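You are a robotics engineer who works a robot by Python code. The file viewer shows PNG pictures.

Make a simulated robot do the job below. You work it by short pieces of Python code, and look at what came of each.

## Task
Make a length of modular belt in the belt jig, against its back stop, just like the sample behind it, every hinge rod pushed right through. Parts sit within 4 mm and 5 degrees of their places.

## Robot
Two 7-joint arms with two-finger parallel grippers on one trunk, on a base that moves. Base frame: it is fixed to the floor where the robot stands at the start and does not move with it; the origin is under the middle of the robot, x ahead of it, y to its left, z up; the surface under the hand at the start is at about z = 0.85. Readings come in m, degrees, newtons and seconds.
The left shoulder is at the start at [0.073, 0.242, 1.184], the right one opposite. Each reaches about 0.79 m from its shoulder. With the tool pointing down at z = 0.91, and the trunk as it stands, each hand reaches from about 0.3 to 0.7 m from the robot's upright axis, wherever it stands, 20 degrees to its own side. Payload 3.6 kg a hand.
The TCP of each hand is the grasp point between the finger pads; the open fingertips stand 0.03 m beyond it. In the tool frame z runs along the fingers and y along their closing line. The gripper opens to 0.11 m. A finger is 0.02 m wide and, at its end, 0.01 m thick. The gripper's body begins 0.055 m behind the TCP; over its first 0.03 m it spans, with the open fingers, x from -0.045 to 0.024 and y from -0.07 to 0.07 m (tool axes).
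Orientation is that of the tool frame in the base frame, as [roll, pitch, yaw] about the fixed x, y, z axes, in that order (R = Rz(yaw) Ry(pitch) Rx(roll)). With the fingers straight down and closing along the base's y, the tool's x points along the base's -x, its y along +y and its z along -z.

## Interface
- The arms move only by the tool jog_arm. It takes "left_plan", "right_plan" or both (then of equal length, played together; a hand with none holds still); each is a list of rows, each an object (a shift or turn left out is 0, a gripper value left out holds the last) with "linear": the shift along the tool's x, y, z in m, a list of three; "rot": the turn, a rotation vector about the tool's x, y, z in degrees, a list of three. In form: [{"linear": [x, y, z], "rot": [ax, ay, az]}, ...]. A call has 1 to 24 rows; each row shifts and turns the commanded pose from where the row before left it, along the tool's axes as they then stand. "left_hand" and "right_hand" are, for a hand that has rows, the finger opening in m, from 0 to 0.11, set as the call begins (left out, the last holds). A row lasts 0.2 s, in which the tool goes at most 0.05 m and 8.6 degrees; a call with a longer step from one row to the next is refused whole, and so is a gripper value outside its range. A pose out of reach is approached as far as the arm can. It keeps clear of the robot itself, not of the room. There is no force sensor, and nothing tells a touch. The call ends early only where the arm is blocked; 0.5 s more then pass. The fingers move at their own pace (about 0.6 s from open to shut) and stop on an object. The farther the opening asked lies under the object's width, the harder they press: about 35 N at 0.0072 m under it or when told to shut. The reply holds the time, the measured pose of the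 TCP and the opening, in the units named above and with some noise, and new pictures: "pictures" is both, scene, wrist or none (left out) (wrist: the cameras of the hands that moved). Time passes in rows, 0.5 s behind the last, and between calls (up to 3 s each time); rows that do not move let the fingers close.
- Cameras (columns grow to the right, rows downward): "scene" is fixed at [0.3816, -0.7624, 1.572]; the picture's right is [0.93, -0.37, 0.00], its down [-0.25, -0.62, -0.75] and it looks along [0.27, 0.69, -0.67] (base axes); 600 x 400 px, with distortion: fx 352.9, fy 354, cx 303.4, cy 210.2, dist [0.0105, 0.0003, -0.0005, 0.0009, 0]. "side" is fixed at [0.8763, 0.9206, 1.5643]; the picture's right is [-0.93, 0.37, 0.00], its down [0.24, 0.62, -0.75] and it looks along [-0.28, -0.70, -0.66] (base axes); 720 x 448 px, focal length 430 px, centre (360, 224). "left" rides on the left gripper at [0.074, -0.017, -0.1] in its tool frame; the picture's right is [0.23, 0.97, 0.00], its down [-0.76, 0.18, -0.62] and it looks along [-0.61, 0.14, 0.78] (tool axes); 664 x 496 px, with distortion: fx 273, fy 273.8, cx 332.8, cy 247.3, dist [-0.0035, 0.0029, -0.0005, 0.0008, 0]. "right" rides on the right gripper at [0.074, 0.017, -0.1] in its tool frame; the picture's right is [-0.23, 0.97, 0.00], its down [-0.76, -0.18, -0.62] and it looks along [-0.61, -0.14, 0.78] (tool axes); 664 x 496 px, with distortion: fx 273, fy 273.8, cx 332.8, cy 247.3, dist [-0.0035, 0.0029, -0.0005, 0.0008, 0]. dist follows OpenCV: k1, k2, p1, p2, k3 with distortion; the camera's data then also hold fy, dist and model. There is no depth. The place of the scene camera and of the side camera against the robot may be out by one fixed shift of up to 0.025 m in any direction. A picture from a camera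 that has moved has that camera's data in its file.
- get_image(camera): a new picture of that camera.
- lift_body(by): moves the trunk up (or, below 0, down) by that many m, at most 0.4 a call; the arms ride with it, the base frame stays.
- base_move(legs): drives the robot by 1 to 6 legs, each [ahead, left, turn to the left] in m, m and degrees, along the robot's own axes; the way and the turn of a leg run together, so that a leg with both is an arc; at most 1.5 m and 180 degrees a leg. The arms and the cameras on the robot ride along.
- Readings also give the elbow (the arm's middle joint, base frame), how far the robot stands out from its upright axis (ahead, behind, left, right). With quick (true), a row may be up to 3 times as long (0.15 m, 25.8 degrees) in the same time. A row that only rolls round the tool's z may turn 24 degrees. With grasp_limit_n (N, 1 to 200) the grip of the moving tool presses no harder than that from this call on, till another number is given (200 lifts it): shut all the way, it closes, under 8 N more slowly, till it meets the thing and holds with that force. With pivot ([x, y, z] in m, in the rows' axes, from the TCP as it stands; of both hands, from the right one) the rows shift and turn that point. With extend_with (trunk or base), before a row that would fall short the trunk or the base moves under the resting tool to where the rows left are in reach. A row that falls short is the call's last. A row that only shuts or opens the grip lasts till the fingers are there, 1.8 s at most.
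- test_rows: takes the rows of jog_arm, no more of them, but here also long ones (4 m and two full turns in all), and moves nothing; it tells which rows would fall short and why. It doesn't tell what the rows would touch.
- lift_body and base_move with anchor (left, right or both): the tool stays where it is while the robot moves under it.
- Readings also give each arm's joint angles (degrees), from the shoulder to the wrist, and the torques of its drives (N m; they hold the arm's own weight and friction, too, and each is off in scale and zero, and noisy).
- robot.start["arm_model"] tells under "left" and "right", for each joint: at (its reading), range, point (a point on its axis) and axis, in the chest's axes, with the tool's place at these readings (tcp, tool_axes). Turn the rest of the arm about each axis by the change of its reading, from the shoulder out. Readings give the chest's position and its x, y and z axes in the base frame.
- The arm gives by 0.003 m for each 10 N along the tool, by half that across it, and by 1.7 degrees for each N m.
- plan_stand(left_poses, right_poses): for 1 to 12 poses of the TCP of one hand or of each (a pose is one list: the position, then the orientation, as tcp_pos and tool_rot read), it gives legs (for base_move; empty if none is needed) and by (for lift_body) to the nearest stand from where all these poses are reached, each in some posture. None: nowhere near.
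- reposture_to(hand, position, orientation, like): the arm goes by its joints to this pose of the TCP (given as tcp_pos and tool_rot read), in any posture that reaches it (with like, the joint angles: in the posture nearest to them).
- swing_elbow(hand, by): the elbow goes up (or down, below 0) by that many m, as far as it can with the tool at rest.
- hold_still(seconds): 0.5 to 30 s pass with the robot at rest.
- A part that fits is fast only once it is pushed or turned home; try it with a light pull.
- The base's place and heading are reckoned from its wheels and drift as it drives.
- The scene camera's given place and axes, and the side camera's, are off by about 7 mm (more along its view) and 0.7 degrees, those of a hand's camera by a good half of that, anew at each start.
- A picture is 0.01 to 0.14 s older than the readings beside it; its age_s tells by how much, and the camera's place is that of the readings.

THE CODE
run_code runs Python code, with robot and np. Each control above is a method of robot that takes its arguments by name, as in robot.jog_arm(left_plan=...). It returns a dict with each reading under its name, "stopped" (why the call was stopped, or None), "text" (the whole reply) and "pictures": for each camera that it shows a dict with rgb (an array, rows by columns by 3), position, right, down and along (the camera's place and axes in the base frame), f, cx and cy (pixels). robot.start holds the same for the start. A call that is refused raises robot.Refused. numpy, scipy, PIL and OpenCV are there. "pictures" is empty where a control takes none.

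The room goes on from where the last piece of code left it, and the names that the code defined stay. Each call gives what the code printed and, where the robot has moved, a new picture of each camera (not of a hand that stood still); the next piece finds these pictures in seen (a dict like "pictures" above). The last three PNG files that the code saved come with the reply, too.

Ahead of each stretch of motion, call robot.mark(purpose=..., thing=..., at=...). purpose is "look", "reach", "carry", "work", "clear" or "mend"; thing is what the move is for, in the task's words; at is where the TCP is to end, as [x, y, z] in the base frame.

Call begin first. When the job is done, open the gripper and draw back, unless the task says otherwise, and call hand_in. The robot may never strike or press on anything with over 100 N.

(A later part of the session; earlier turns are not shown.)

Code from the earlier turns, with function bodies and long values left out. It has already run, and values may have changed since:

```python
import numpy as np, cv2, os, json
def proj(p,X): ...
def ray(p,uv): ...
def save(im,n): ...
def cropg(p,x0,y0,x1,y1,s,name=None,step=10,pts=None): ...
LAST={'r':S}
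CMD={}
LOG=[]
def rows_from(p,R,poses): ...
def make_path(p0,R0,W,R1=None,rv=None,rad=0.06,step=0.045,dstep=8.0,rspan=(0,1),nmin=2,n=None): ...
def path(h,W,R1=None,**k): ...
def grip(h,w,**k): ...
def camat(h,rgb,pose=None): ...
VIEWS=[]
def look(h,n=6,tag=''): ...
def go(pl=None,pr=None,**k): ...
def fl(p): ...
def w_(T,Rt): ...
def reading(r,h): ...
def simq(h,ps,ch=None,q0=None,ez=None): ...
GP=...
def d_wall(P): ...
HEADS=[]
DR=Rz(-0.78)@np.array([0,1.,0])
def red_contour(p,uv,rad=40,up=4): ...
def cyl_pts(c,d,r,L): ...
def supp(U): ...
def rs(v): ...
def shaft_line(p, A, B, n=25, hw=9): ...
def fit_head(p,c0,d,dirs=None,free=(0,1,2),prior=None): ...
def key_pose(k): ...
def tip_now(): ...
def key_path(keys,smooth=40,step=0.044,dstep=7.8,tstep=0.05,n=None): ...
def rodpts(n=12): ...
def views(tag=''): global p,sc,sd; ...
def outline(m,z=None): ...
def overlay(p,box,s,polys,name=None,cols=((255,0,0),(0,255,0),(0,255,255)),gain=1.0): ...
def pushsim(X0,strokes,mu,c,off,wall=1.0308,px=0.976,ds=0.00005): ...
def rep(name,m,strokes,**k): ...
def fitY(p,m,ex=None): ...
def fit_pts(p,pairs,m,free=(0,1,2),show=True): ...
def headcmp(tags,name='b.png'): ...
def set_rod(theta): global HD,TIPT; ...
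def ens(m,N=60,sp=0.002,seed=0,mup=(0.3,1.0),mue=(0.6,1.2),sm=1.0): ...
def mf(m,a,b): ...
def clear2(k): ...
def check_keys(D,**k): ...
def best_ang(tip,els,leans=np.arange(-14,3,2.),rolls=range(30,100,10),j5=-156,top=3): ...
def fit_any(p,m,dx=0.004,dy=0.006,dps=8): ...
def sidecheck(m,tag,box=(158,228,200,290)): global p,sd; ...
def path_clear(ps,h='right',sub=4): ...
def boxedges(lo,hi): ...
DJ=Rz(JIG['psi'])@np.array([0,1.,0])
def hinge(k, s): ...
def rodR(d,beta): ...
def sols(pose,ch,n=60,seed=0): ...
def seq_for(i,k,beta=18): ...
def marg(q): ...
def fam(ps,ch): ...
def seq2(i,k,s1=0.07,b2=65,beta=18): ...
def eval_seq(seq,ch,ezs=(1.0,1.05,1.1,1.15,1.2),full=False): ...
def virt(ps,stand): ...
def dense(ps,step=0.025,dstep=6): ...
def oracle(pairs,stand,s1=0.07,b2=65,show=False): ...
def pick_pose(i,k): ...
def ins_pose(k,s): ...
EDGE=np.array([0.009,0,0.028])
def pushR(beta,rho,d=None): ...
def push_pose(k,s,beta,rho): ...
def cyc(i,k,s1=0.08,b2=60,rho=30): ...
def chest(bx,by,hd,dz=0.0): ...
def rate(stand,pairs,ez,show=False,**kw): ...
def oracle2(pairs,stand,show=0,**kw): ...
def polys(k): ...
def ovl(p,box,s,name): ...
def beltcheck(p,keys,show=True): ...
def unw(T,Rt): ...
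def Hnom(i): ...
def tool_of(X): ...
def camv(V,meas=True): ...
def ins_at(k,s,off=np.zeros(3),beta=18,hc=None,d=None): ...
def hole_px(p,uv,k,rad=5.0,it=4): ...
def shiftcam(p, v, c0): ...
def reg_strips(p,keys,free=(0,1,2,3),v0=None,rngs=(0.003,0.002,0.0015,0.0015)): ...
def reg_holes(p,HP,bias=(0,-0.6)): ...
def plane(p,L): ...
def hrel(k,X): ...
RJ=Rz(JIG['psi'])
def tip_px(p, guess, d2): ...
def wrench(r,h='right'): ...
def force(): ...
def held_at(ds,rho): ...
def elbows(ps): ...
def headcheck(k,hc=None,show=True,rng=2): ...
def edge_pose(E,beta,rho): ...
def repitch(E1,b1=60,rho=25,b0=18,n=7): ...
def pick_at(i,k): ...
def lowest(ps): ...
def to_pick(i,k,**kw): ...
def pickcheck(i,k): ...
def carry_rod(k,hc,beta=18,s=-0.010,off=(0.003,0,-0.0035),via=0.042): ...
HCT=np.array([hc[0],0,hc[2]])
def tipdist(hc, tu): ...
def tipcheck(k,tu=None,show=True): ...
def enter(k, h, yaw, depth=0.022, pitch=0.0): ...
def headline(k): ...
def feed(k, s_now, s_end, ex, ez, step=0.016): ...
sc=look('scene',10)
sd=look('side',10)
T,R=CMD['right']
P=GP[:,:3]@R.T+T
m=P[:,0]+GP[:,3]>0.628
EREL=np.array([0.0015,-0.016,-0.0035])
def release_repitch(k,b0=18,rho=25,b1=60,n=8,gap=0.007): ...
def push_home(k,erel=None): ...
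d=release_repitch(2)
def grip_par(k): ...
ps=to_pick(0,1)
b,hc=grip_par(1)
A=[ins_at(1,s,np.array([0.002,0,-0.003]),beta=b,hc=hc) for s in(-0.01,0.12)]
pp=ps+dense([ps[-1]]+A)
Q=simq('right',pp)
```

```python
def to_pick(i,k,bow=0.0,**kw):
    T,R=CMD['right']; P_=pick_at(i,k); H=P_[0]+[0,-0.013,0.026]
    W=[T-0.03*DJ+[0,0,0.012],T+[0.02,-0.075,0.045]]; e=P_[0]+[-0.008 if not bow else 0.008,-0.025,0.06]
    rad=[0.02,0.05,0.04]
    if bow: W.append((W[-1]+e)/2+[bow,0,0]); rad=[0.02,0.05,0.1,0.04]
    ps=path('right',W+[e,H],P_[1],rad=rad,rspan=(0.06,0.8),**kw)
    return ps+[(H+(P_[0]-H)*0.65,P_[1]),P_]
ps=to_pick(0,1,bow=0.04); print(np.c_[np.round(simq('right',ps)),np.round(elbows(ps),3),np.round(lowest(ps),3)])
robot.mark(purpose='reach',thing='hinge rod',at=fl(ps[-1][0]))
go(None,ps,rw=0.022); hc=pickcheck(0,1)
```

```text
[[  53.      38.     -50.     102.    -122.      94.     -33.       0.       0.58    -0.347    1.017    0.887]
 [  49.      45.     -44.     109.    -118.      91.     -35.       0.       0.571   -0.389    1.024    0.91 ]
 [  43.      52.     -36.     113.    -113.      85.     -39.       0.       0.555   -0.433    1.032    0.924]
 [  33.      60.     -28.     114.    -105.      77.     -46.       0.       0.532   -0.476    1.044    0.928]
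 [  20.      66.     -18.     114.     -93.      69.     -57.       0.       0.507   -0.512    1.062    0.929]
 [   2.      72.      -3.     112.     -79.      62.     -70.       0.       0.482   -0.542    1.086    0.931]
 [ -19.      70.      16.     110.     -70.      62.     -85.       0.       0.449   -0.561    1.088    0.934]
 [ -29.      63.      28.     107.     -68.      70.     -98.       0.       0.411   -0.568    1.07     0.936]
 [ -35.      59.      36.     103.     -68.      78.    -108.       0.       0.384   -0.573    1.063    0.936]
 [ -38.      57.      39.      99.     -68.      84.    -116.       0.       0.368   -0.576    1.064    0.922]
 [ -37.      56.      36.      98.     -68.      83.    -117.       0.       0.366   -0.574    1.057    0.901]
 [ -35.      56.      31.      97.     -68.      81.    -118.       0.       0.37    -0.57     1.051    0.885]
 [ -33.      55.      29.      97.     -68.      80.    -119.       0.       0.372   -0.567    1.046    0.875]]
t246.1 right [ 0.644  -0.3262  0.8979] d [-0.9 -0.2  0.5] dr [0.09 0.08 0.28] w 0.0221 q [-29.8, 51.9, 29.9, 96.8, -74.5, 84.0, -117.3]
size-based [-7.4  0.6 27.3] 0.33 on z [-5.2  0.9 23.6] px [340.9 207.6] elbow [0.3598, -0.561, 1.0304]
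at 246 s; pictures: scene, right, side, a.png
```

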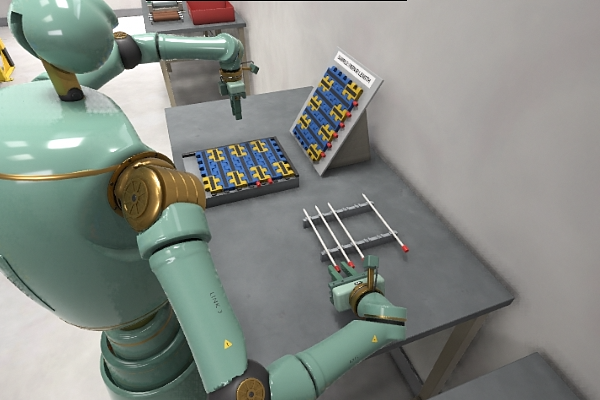

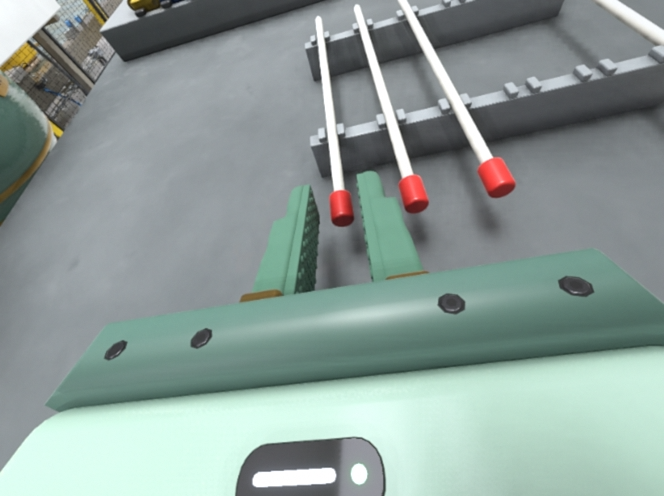

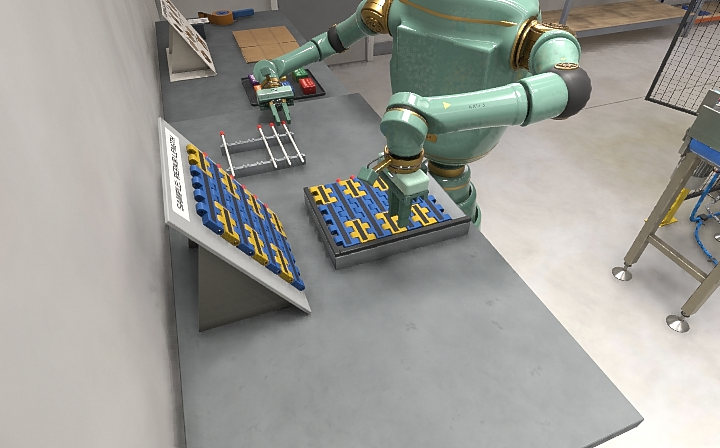

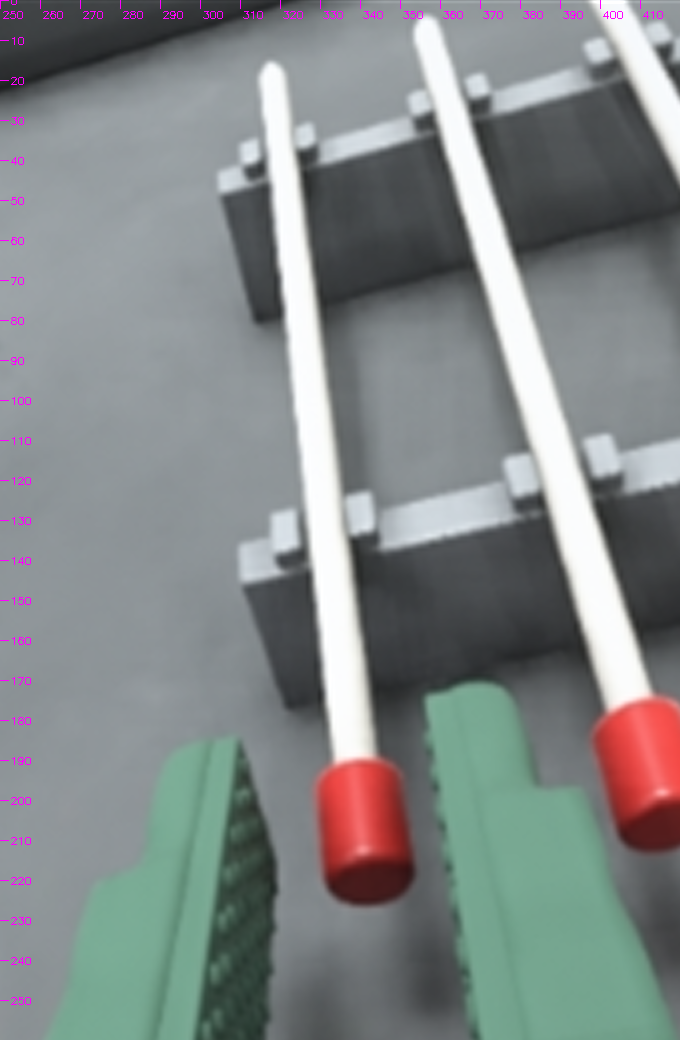

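```python
HCT=np.array([-0.0061,0,0.0252])
def carry_rod(k,hc,beta=18,s=-0.010,off=(0.002,0,-0.003),via=0.042,up=0.04):
    A=ins_at(k,s,np.array(off),beta=beta,hc=hc); T=CMD['right'][0]; B=A[0]-0.016*DJ+[0,0,0.005]
    ps=path('right',[T+[0,0.002,up],np.array([A[0][0]+0.015*np.sign(T[0]-A[0][0])*min(1,abs(T[0]-A[0][0])/0.1),A[0][1]-0.045,T[2]+via]),B],A[1],rad=[0.025,0.04],step=0.04)
    return ps+[(B+(A[0]-B)*0.6,A[1]),A]
ps=carry_rod(1,HCT,beta=21.3,off=(0.0018,0,-0.002),via=0.036,up=0.034)
def boxlow(ps): return np.array([(T_+R_@np.array([-0.045,0,-0.061]))[1:] for T_,R_ in ps])
print(np.c_[np.round(simq('right',ps)),np.round(elbows(ps),3),np.round([p_[0] for p_ in ps],3),np.round(boxlow(ps),3)])
robot.mark(purpose='reach',thing='hinge rod',at=fl(CMD['right'][0]))
grip('right',0.002)
robot.mark(purpose='carry',thing='hinge rod',at=fl(ps[-1][0]))
go(None,ps); print(LAST['r']['right_elbow'],LAST['r']['right_joint torques']); headline(1)
pr=look('right',10,'tip1'); save(cropg(dict(pr,rgb=np.clip(pr['rgb']*1.4,0,255).astype(np.uint8)),200,0,370,60,7),'b.png')
sc=look('scene',10); u=proj(sc,hinge(1,0)); save(cropg(sc,int(u[0])-30,int(u[1])-20,int(u[0])+40,int(u[1])+30,14),'c.png')
```

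```text
[[ -31.      52.      33.     100.     -74.      83.    -114.       0.       0.364   -0.563    1.034    0.645   -0.324    0.916   -0.397    0.896]
 [ -31.      52.      33.     106.     -75.      79.    -106.       0.       0.364   -0.562    1.032    0.64    -0.295    0.932   -0.369    0.912]
 [ -28.      51.      28.     111.     -77.      73.    -100.       0.       0.369   -0.556    1.024    0.634   -0.259    0.932   -0.333    0.913]
 [ -23.      51.      21.     114.     -79.      66.     -94.       0.       0.378   -0.548    1.015    0.628   -0.224    0.926   -0.297    0.906]
 [ -21.      51.      17.     115.     -81.      64.     -92.       0.       0.383   -0.543    1.008    0.627   -0.208    0.918   -0.281    0.899]
 [ -19.      51.      15.     115.     -82.      62.     -90.       0.       0.387   -0.539    1.005    0.627   -0.198    0.915   -0.271    0.896]
 [ -18.      51.      13.     115.     -83.      61.     -90.       0.       0.39    -0.536    1.002    0.627   -0.192    0.913   -0.265    0.894]]
t246.7 right [ 0.6447 -0.3274  0.8985] d [-0.2 -1.4  1.1] dr [0.04 0.04 0.32] w 0.0104 q [-29.9, 52.0, 30.1, 96.7, -74.5, 84.1, -117.4]
t248.5 right [ 0.6267 -0.1923  0.9128] d [-0.3 -0.8 -0.5] dr [0.11 0.14 0.19] w 0.0104 q [-18.0, 50.6, 13.5, 114.6, -82.3, 61.8, -90.0]
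[0.3795, -0.5378, 1.0048] [2.3, 6.04, 6.45, 3.33, 0.87, -0.13, -0.01]
head by readings [   1.44 -247.26   -2.46]
at 249 s; pictures: scene, right, side, b.png, c.png
```

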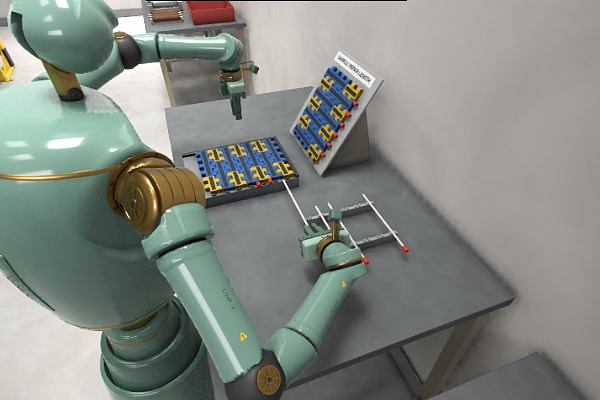

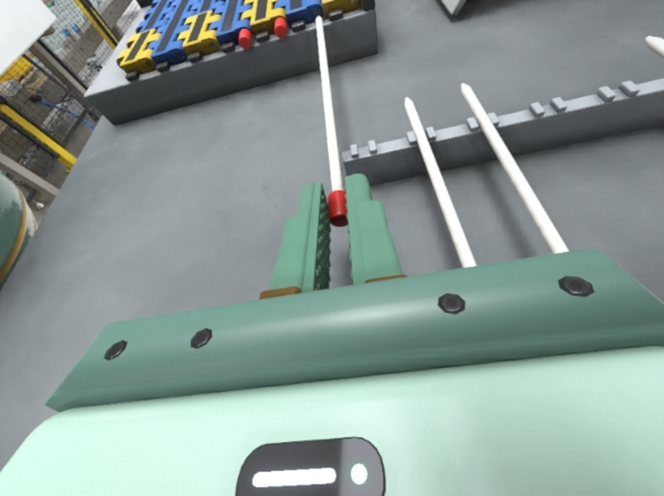

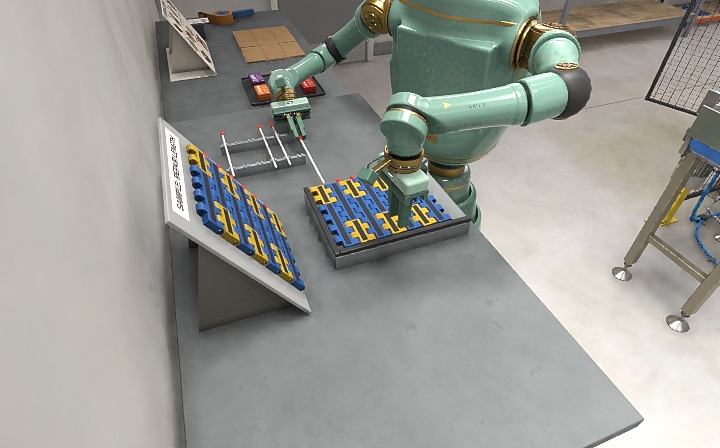

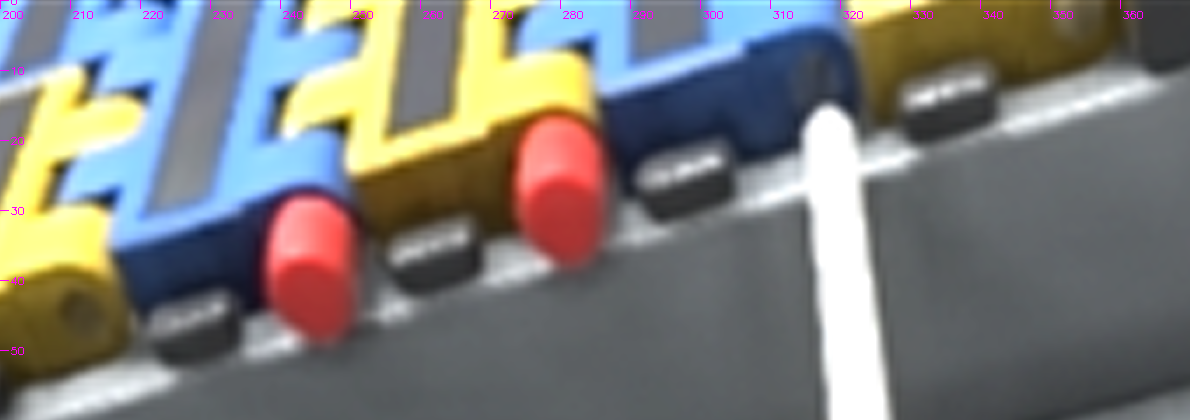

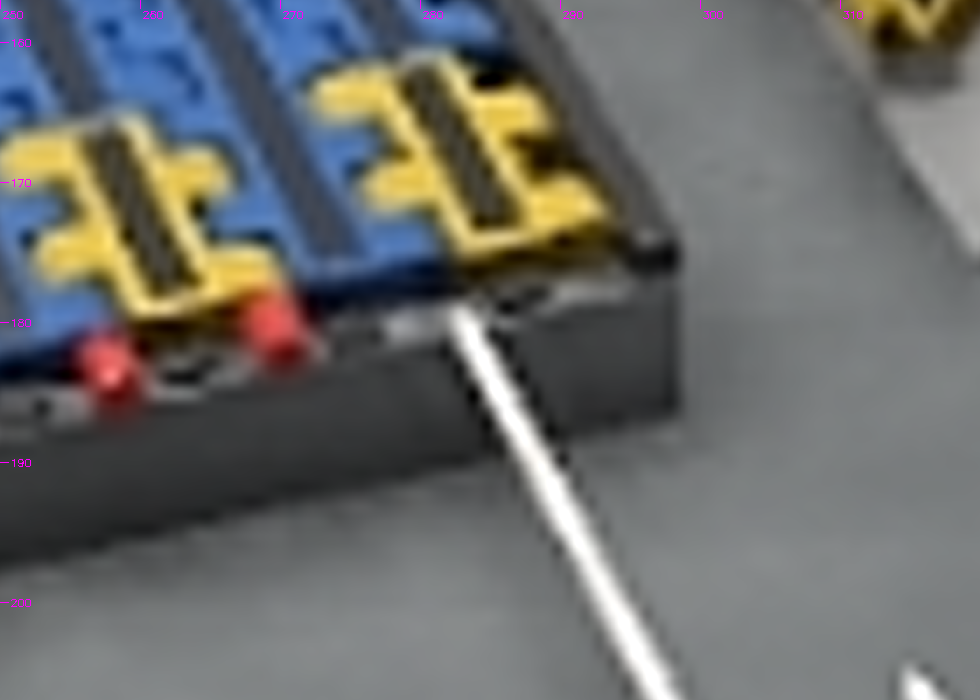

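```python
def tip_vs_hole(k,hu,tu,gap,show=True):
    pm=camv([V for V in VIEWS if V['h']=='right'][-1]); t=tipdist(HCT,tu); X=pm['position']+ray(pm,np.array(tu)+[0.1,1.2])[0]*t
    v=ray(pm,hu)[0]; Hh=pm['position']+v*(((X-pm['position'])@DJ+gap)/(v@DJ)); h=(X-Hh)@RJ*1000
    print('tip - hole',np.round(h,2),'hole vs map',hrel(k,Hh))
    if show: overlay(pm,(int(tu[0])-40,0,int(tu[0])+40,50),13,[np.array([Hh+0.0037*np.array([np.cos(a),0,np.sin(a)]) for a in np.linspace(0,6.28,24)]),np.array([Hh,Hh-gap*DJ])],'a.png',gain=2.0)
    return h
tu=tip_px(pr,[318.3,15],[-0.1,-1]); print(tu, hole_px(pr,[316.4,11],1))
h=tip_vs_hole(1,[316.4,10.7],tu,0.0105)
```

```text
[317.9383  15.4382] (array([316.757 ,  12.3574]), np.float32(7.1290727))
rod in tool: pitch 20.94 yaw 0.12 dist 0.3479
tip - hole [  0.82 -10.5   -1.32] hole vs map [ 0.3   0.74 -2.19]
at 249 s; pictures: a.png
```

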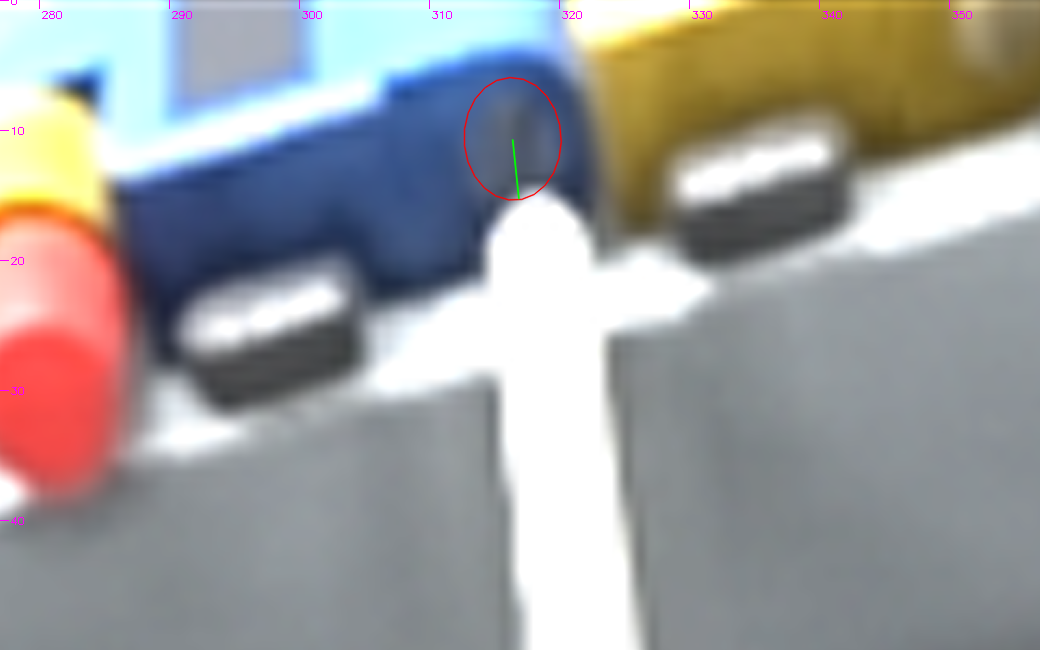

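```python
ps=enter(1,[0.7,-10.5,-1.0],0.0)
tau0=np.array(LAST['r']['right_joint torques'])
robot.mark(purpose='work',thing='hinge rod',at=fl(ps[-1][0]))
go(None,ps); force(); h=headline(1)
pr=look('right',6,'in1'); save(cropg(pr,250,0,400,240,4.5),'a.png'); print(LAST['r']['right_elbow'])
```

```text
t250.0 right [ 0.6265 -0.1596  0.9148] d [-0.2 -0.5  0.5] dr [0.04 0.1  0.19] w 0.0104 q [-12.0, 50.5, 6.6, 116.2, -86.2, 57.5, -83.1]
dtau [ 0.34  0.02 -0.16 -0.16  0.2   0.05 -0.1 ] F on env [-0.4  0.2  0.7] per N along y [ 0.13 -0.12 -0.13  0.2   0.05 -0.01 -0.  ]
head by readings [   0.85 -214.52   -0.51]
[0.3964, -0.5285, 0.9944]
at 250 s; pictures: scene, right, side, a.png
```

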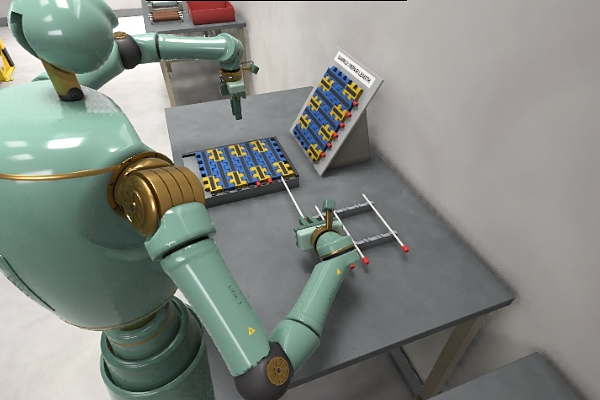

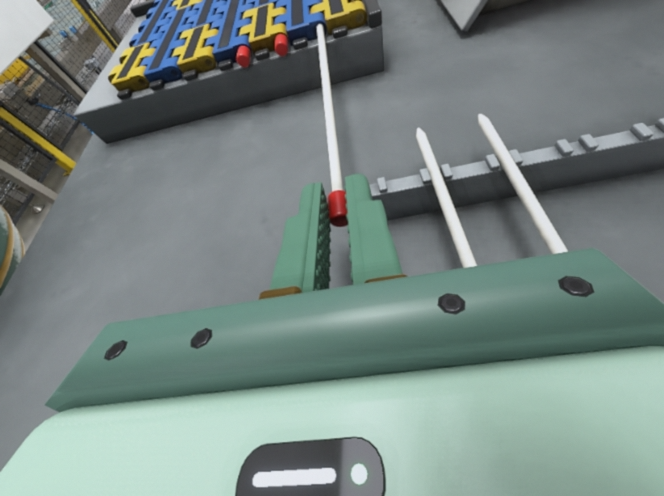

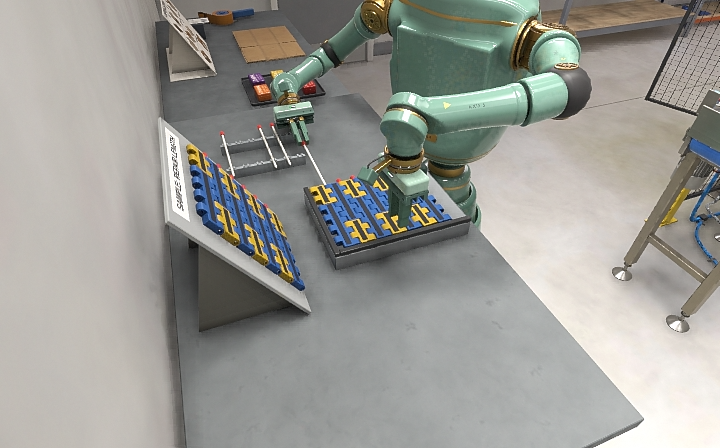

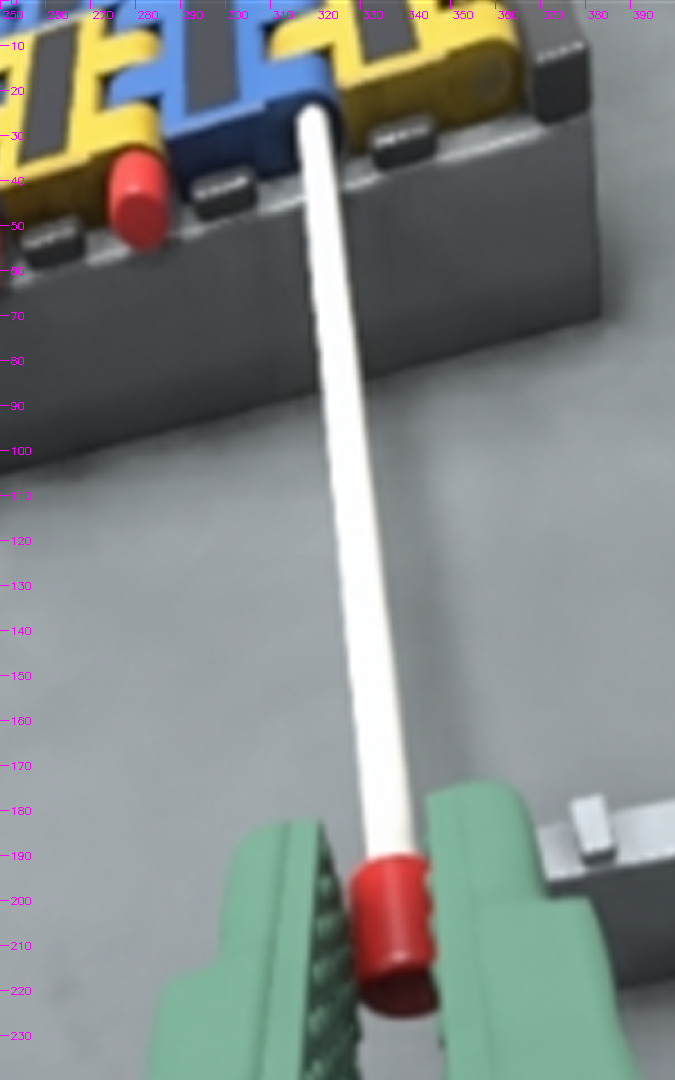

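```python
ps=feed(1,0.022,0.118,-0.0003,0.0008); print(np.c_[np.round(simq('right',ps)),np.round(elbows(ps),3),np.round(boxlow(ps),3)][[0,3,-1]])
robot.mark(purpose='work',thing='hinge rod',at=fl(ps[-1][0]))
go(None,ps); print(LAST['r']['right_elbow'],LAST['r']['right_joint torques']); h=headline(1)
pr=look('right',6,'in1'); save(cropg(pr,230,20,430,240,4.5),'b.png')
Tm,_=w_(*reading(LAST['r'],'right'))
if abs((Tm-CMD['right'][0])[1])<0.002:
    d=release_repitch(1,b0=21.3)
```

```text
[[ -10.      50.       5.     116.     -88.      56.     -81.       0.       0.409   -0.521    0.991   -0.224    0.894]
 [  -0.      48.      -6.     116.     -95.      53.     -72.       0.       0.432   -0.495    0.975   -0.176    0.893]
 [   8.      45.     -13.     115.    -103.      51.     -65.       0.       0.449   -0.468    0.961   -0.136    0.893]]
t251.8 right [ 0.627  -0.0621  0.9126] d [-1.   1.  -0.9] dr [-0.08  0.12 -0.01] w 0.0105 q [7.2, 44.0, -12.7, 115.6, -103.5, 52.4, -64.9]
[0.4405, -0.469, 0.9567] [3.98, 4.01, 5.86, 4.06, 0.64, -0.4, -0.02]
head by readings [   0.34 -117.06   -2.72]
elbow [0.965 0.977 0.988 0.999 1.008 1.016 1.023 1.027] q [  44.   50.  -40.  103. -116.   97.  -47.    0.]
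t252.4 right [ 0.6265 -0.0627  0.9125] d [-1.6  0.4 -1. ] dr [-0.11  0.18  0.07] w 0.0176 q [7.0, 44.0, -12.7, 115.7, -103.6, 52.3, -64.8]
t254.4 right [ 0.6361 -0.0771  0.9134] d [-0.3  1.  -0.5] dr [-0.13  0.35  0.06] w 0.0176 q [44.8, 50.1, -40.2, 103.0, -115.8, 96.9, -47.0]
end - edge [-1.3  7.7 -2.5] 0.34 px [327.7 149.4] [0.5541, -0.4269, 1.0297]
at 254 s; pictures: scene, right, side, b.png
```

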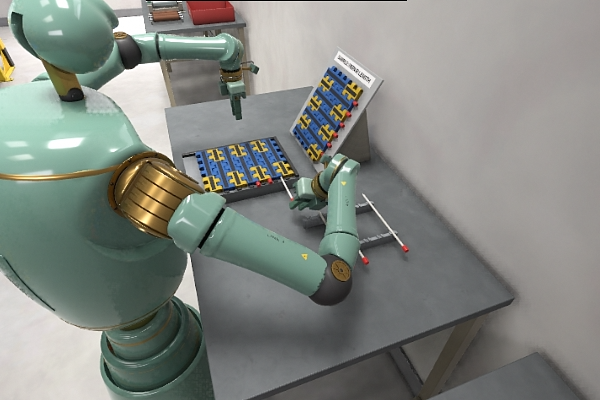

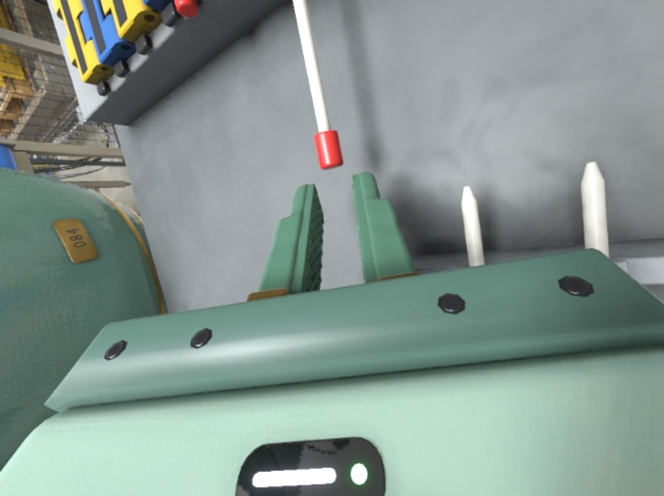

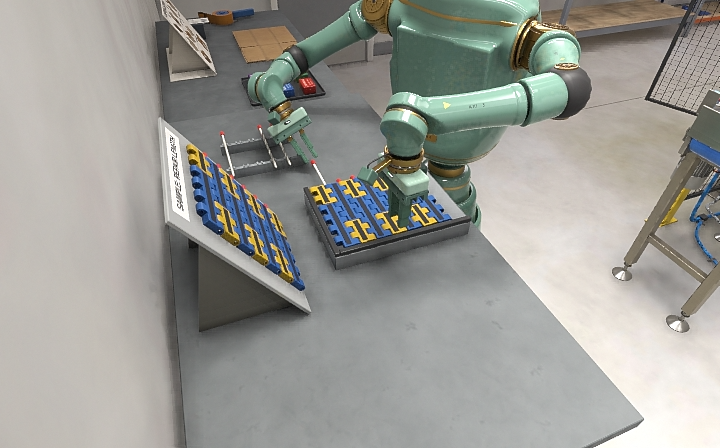

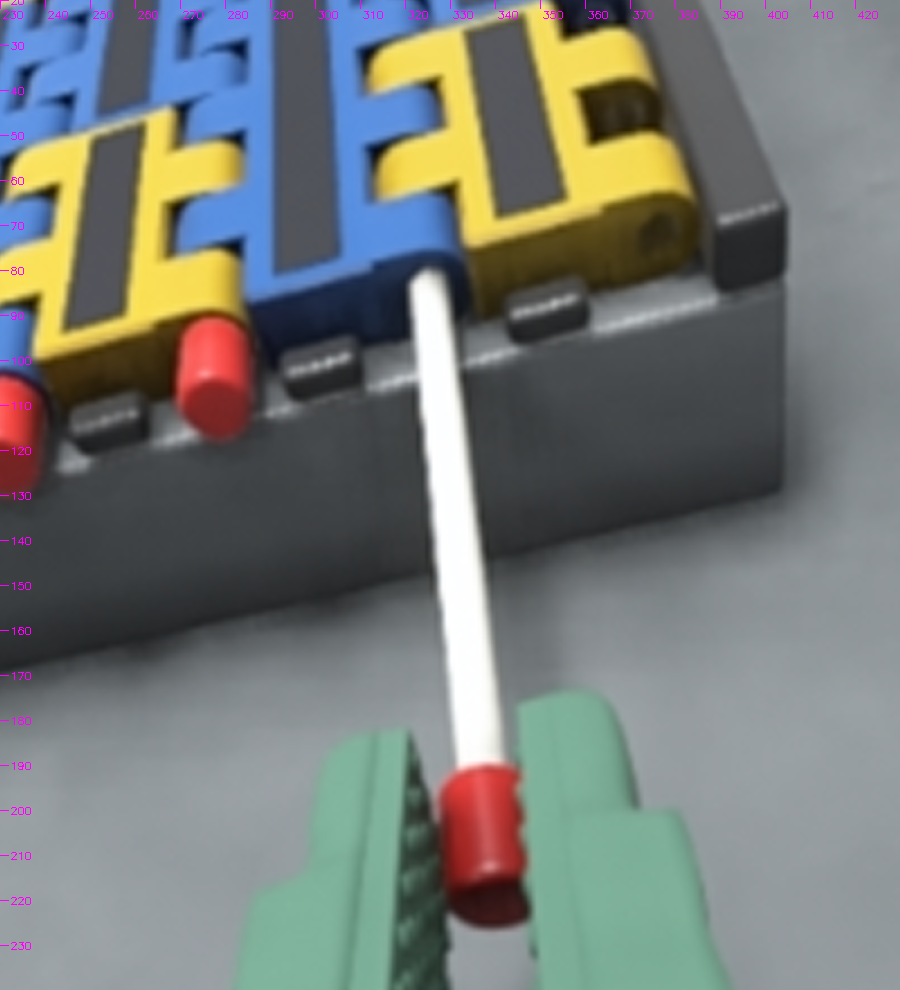

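```python
push_home(1,erel=np.array([0.001,-0.0152,-0.0035])); pl=look('left',6); save(cropg(pl,340,0,664,300,3.5),'c.png')
```

```text
elbow [1.028 1.026 1.023 1.02  1.018 1.016 1.015 1.015 1.015 1.015 1.015] [  56.   32.  -48.   90. -124.   97.  -41.    0.]
t256.9 right [0.6368 0.0388 0.9154] d [-0.4 -0.4  0.5] dr [-0.22  0.42  0.08] w 0.0003 q [55.8, 31.4, -47.7, 89.5, -124.6, 98.0, -41.9]
[0.5821, -0.3188, 1.0137] [10.55, -0.4, 7.21, 3.03, 0.77, -0.38, -0.04]
at 257 s; pictures: scene, right, side, a.png, c.png
```

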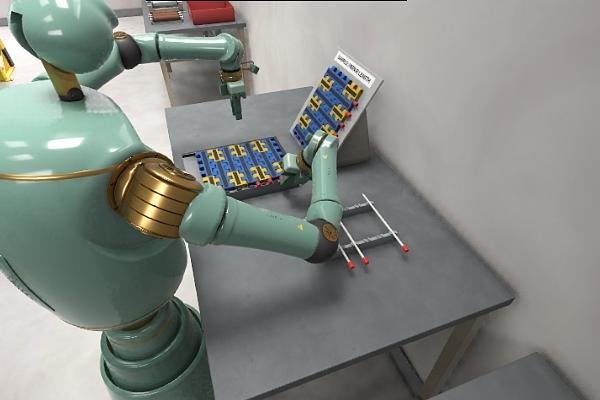

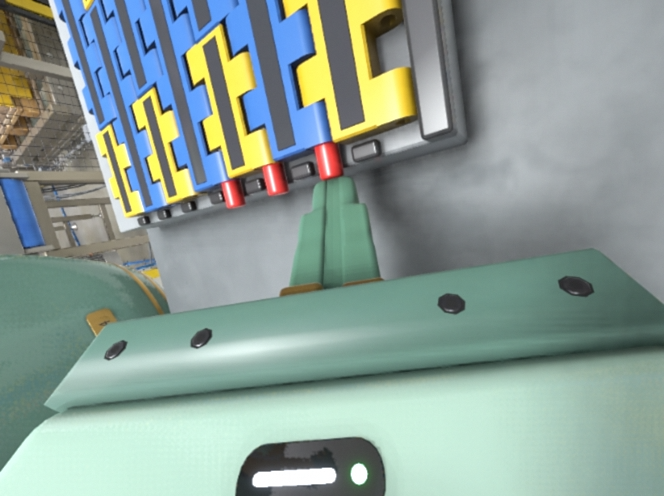

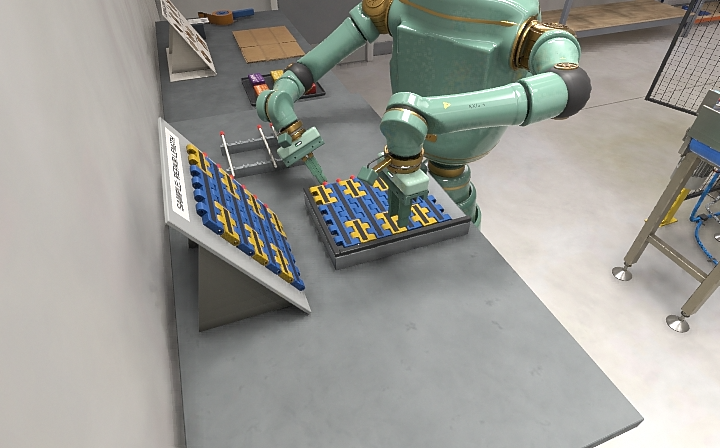

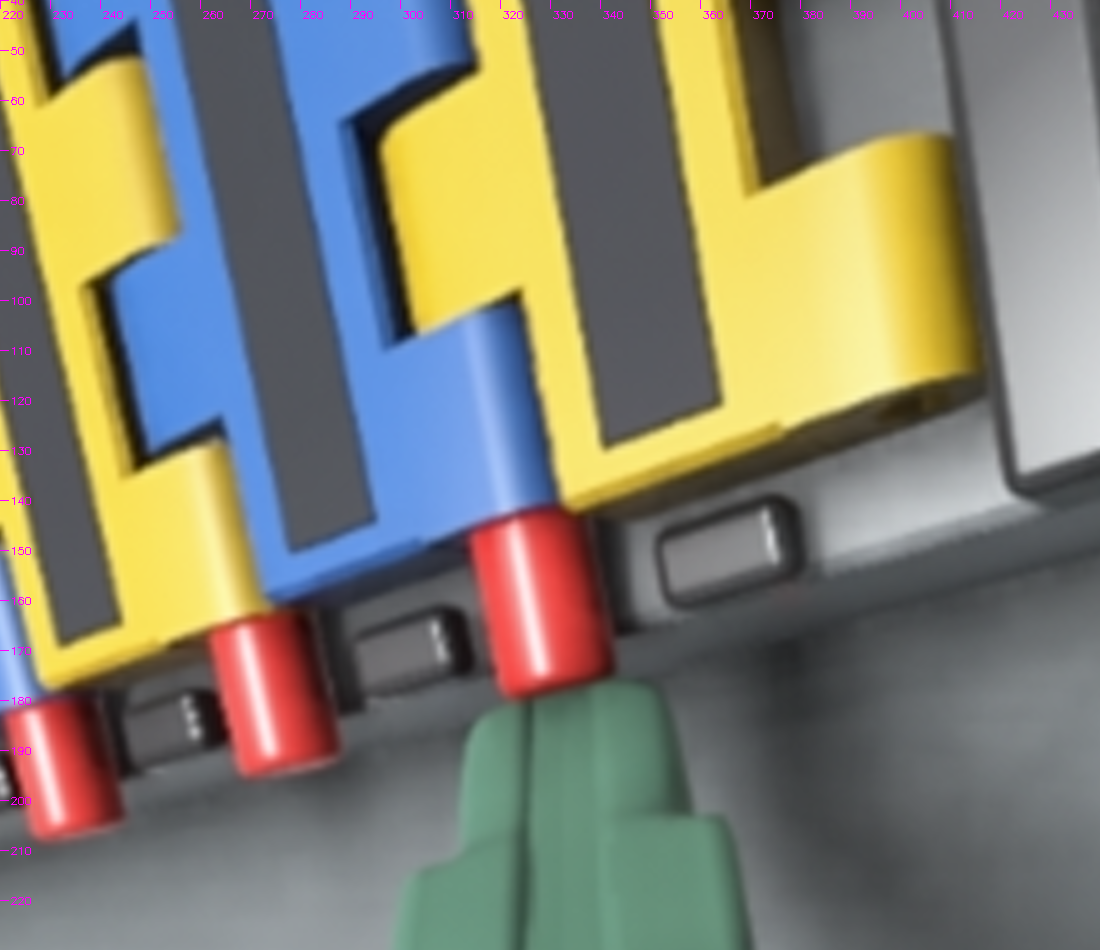

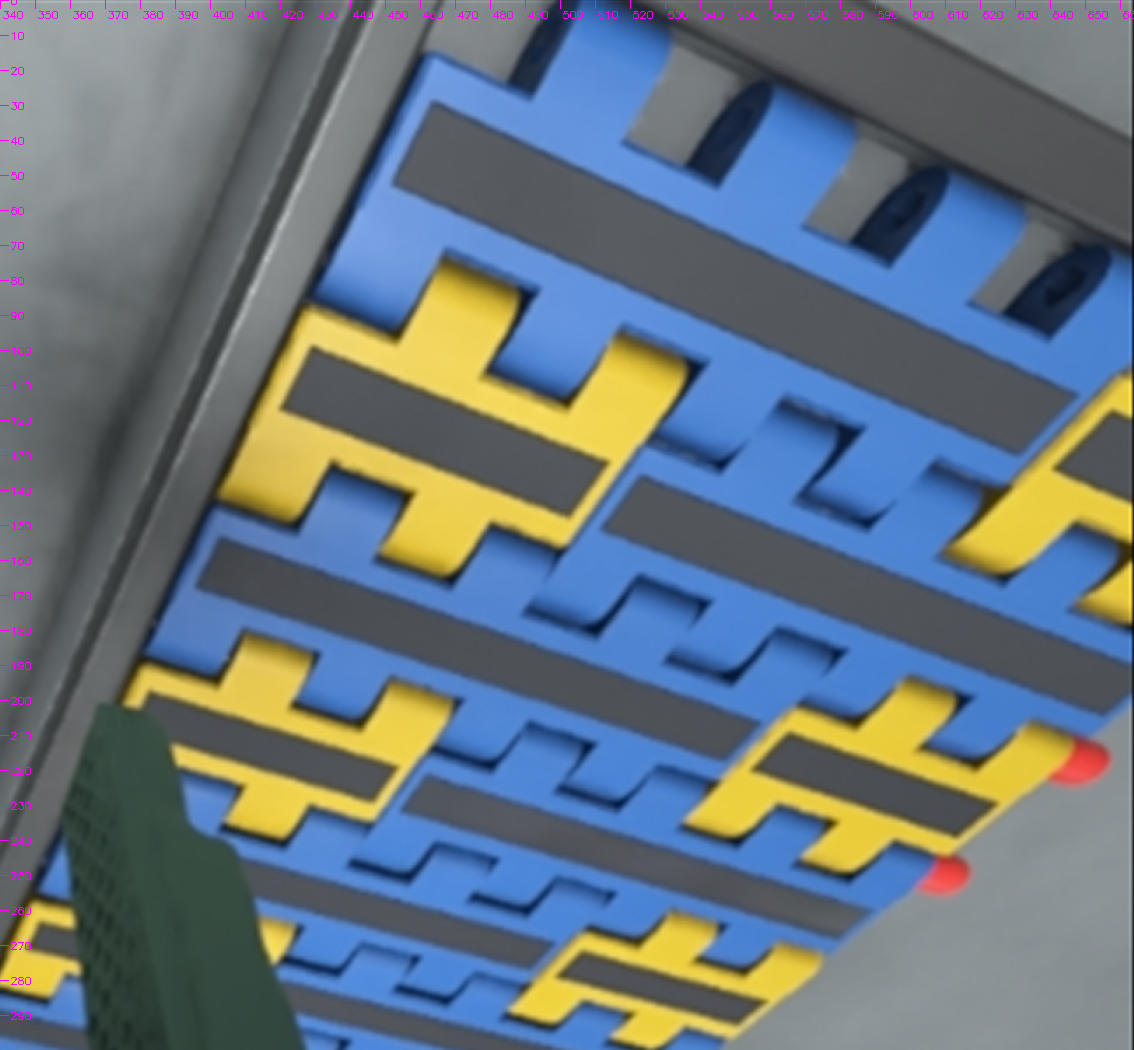

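```python
DONE=[1,2,3]
def cycle_poses(i,k,s1=0.118,rho=25):
    P_=pick_at(i,k); b,hc=grip_par(k); A=ins_at(k,-0.01,beta=b,hc=hc); B=ins_at(k,s1,beta=b,hc=hc)
    E=hinge(k,s1-0.251)
    return [(P_[0]+[0,-0.025,0.06],P_[1]),P_,(P_[0]+[0,0,0.04],P_[1]),(A[0]+[0.015,-0.045,0.025],A[1]),A,B,edge_pose(E,60,rho),edge_pose(hinge(k,-0.016),60,rho)]
T,R=CMD['right']; start=[(T,R),(T+[0.02,-0.075,0.045],R)]
for seq_ in ([(5,4)],[(5,4),(2,5)],[(5,4),(2,5),(1,6)]):
    ps=list(start)
    for i,k in seq_: ps+=cycle_poses(i,k)[1:]
    t=robot.test_rows(right_plan=rows_from(T,R,ps[1:]))['text']; print(seq_,t[:400])
dp=dense(ps,0.04,10); Q=simq('right',dp); print(np.c_[np.round(Q),np.round(elbows(dp),3),np.round([p_[0] for p_ in dp],3)][::2])
```

```text
[(5, 4)] every row is in reach
[(5, 4), (2, 5)] every row is in reach
[(5, 4), (2, 5), (1, 6)] right hand would fall short: row 21, 22 (row 21: joint 4 at its end (1 is at the shoulder); short by 0.018 m and 41.0 degrees; another posture of the arm reaches the last pose; with extend_with the robot looks for a place from which the rows are in reach)
[[  56.      31.     -48.      90.    -125.      98.     -42.       0.       0.583   -0.314    1.014    0.637    0.039    0.915]
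 [  56.      40.     -44.      95.    -121.     101.     -44.       0.       0.587   -0.356    1.031    0.651   -0.011    0.945]
 [  50.      49.     -38.      98.    -115.      98.     -51.       0.       0.573   -0.408    1.039    0.677   -0.068    0.952]
 [  38.      56.     -27.      94.    -104.      89.     -66.       0.       0.545   -0.457    1.04     0.717   -0.132    0.938]
 [  29.      59.     -19.      83.     -92.      86.     -87.       0.       0.525   -0.482    1.041    0.756   -0.196    0.923]
 [  29.      58.     -15.      65.     -84.      92.    -111.       0.       0.525   -0.48     1.037    0.796   -0.261    0.908]
 [  51.      51.     -28.      20.     -90.     117.    -150.       0.       0.576   -0.422    1.055    0.835   -0.325    0.893]
 [  43.      57.     -21.      38.     -84.     110.    -136.       0.       0.555   -0.458    1.057    0.835   -0.325    0.933]
 [   8.      63.      -1.      72.     -68.      88.    -120.       0.       0.483   -0.523    1.047    0.767   -0.304    0.933]
 [ -18.      62.      17.      93.     -62.      75.    -113.       0.       0.428   -0.556    1.052    0.698   -0.284    0.933]
 [ -34.      56.      27.     110.     -64.      67.    -107.       0.       0.373   -0.57     1.049    0.629   -0.263    0.933]
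 [ -45.      49.      31.     124.     -69.      60.    -102.       0.       0.319   -0.575    1.051    0.561   -0.243    0.934]
 [ -46.      46.      24.     131.     -74.      52.     -98.       0.       0.301   -0.572    1.046    0.519   -0.21     0.921]
 [ -36.      50.       8.     133.     -82.      40.     -86.       0.       0.336   -0.561    1.025    0.512   -0.155    0.909]
 [ -17.      52.     -12.     134.    -101.      30.     -61.       0.       0.391   -0.534    0.999    0.512   -0.091    0.909]
 [  -3.      51.     -21.     135.    -122.      44.     -38.       0.       0.427   -0.506    0.983    0.514   -0.063    0.911]
 [  14.      54.     -27.     134.    -125.      68.     -28.       0.       0.481   -0.486    0.998    0.518   -0.07     0.914]
 [  32.      53.     -37.     128.    -123.      90.     -27.       0.       0.528   -0.45     1.011    0.521   -0.077    0.918]
 [  43.      38.     -46.     119.    -131.      95.     -23.       0.       0.55    -0.37     0.987    0.522    0.001    0.918]
 [  41.      38.     -44.     117.    -131.      91.     -25.       0.       0.547   -0.373    0.984    0.54     0.007    0.916]
 [  28.      51.     -32.     120.    -120.      79.     -36.       0.       0.517   -0.451    0.999    0.577   -0.06     0.911]
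 [  11.      60.     -17.     117.    -102.      67.     -54.       0.       0.484   -0.509    1.027    0.613   -0.126    0.907]
 [  -5.      64.      -1.     109.     -83.      64.     -78.       0.       0.454   -0.54     1.047    0.649   -0.192    0.902]
 [ -12.      61.       9.      96.     -72.      73.    -103.       0.       0.436   -0.546    1.042    0.685   -0.258    0.898]
 [  -7.      60.       9.      77.     -67.      87.    -125.       0.       0.443   -0.538    1.034    0.721   -0.324    0.893]
 [ -13.      63.      16.      82.     -65.      86.    -120.       0.       0.439   -0.55     1.052    0.721   -0.324    0.933]
 [ -30.      56.      29.     101.     -66.      77.    -112.       0.       0.382   -0.566    1.045    0.655   -0.298    0.933]
 [ -40.      48.      34.     117.     -70.      70.    -106.       0.       0.326   -0.57     1.041    0.588   -0.271    0.933]
 [ -49.      41.      34.     130.     -74.      64.    -103.       0.       0.273   -0.568    1.045    0.521   -0.245    0.934]
 [ -50.      38.      26.     136.     -81.      56.     -99.       0.       0.253   -0.561    1.041    0.481   -0.209    0.921]
 [ -41.      40.      10.     138.     -92.      45.     -86.       0.       0.283   -0.55     1.013    0.474   -0.155    0.909]
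 [ -25.      40.      -7.     139.    -112.      41.     -64.       0.       0.324   -0.52     0.972    0.474   -0.091    0.909]
 [ -12.      39.     -14.     140.    -132.      56.     -44.       0.       0.362   -0.49     0.948    0.476   -0.062    0.911]
 [   4.      44.     -20.     140.    -137.      79.     -31.       0.       0.434   -0.473    0.957    0.48    -0.07     0.914]
 [  23.      46.     -30.     135.    -134.     100.     -27.       0.       0.496   -0.441    0.973    0.483   -0.077    0.918]
 [  35.      33.     -41.     126.    -142.     103.     -23.       0.       0.52    -0.359    0.953    0.484    0.001    0.918]
 [  33.      33.     -38.     124.    -142.      99.     -25.       0.       0.515   -0.363    0.951    0.502    0.007    0.916]
 [  18.      44.     -23.     128.    -131.      88.     -36.       0.       0.483   -0.443    0.964    0.538   -0.059    0.911]
 [   1.      51.      -5.     125.    -114.      76.     -52.       0.       0.442   -0.504    0.989    0.574   -0.125    0.907]
 [ -14.      53.      11.     117.     -97.      73.     -75.       0.       0.406   -0.534    1.005    0.61    -0.191    0.902]
 [ -19.      51.      21.     104.     -85.      79.     -98.       0.       0.388   -0.541    1.007    0.646   -0.258    0.898]
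 [ -16.      52.      23.      87.     -78.      90.    -121.       0.       0.398   -0.539    1.008    0.682   -0.324    0.893]
 [ -20.      53.      29.      92.     -77.      90.    -115.       0.       0.395   -0.548    1.021    0.682   -0.324    0.933]
 [ -31.      44.      36.     109.     -79.      84.    -108.       0.       0.334   -0.551    1.01     0.616   -0.297    0.933]
 [ -40.      36.      38.     123.     -82.      80.    -104.       0.       0.274   -0.546    1.009    0.55    -0.271    0.933]
 [ -48.      27.      36.     135.     -86.      75.    -104.       0.       0.214   -0.534    1.019    0.483   -0.245    0.934]
 [ -51.      22.      28.     141.     -93.      70.    -102.       0.       0.185   -0.52     1.02     0.443   -0.209    0.921]
 [ -44.      22.      14.     142.    -106.      64.     -93.       0.       0.198   -0.501    0.99     0.436   -0.154    0.909]
 [ -33.      19.       0.     143.    -123.      61.     -78.       0.       0.223   -0.468    0.948    0.436   -0.09     0.909]
 [ -22.      20.      -7.     145.    -143.      73.     -60.       0.       0.266   -0.445    0.92     0.438   -0.062    0.911]
 [  -6.      28.     -13.     146.    -153.      97.     -44.       0.       0.356   -0.437    0.911    0.442   -0.069    0.914]
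 [  12.      33.     -21.     141.    -152.     118.     -35.       0.       0.44    -0.412    0.923    0.445   -0.076    0.918]
 [  25.      22.     -34.     131.    -160.     119.     -31.       0.       0.465   -0.333    0.912    0.446    0.002    0.918]]
at 257 s; pictures: scene, side
```

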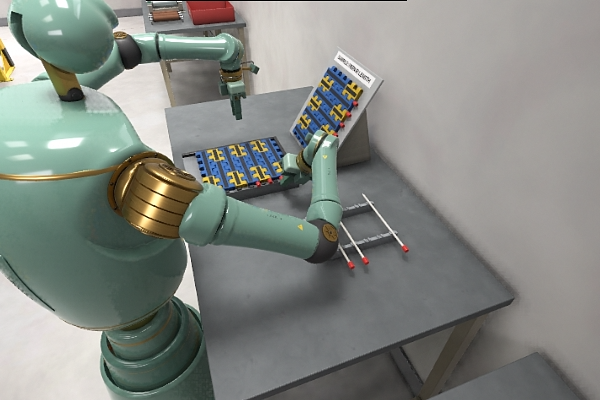

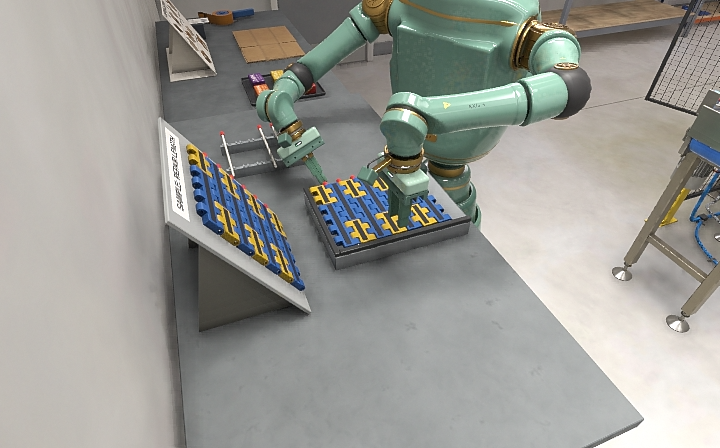

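```python
ps=to_pick(5,4); print(np.c_[np.round(simq('right',ps)),np.round(elbows(ps),3),np.round(lowest(ps),3)][-6:])
robot.mark(purpose='reach',thing='hinge rod',at=fl(ps[-1][0]))
go(None,ps,rw=0.022); hc=pickcheck(5,4); print(LAST['r']['chest position'])
```

```text
[[  18.      60.      -2.      72.     -77.      91.    -112.       0.       0.502   -0.502    1.039    0.93 ]
 [  25.      61.      -7.      59.     -78.     100.    -123.       0.       0.518   -0.495    1.048    0.928]
 [  41.      59.     -19.      38.     -86.     113.    -138.       0.       0.55    -0.466    1.06     0.913]
 [  47.      55.     -23.      28.     -90.     116.    -145.       0.       0.565   -0.445    1.059    0.893]
 [  49.      53.     -25.      24.     -91.     117.    -148.       0.       0.571   -0.431    1.055    0.876]
 [  51.      51.     -26.      20.     -92.     117.    -150.       0.       0.576   -0.422    1.055    0.867]]
t260.0 right [ 0.8349 -0.325   0.8954] d [-0.4 -0.1  2.3] dr [0.01 0.18 0.04] w 0.022 q [50.1, 51.7, -25.6, 22.1, -91.0, 116.7, -148.9]
size-based [-5.6 -0.8 22.1] 0.41 on z [-4.7 -0.6 20.7] px [337.7 210.2] elbow [0.5663, -0.4308, 1.0531]
[0.1894, -0.0914, 1.1903]
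at 260 s; pictures: scene, right, side, a.png
```

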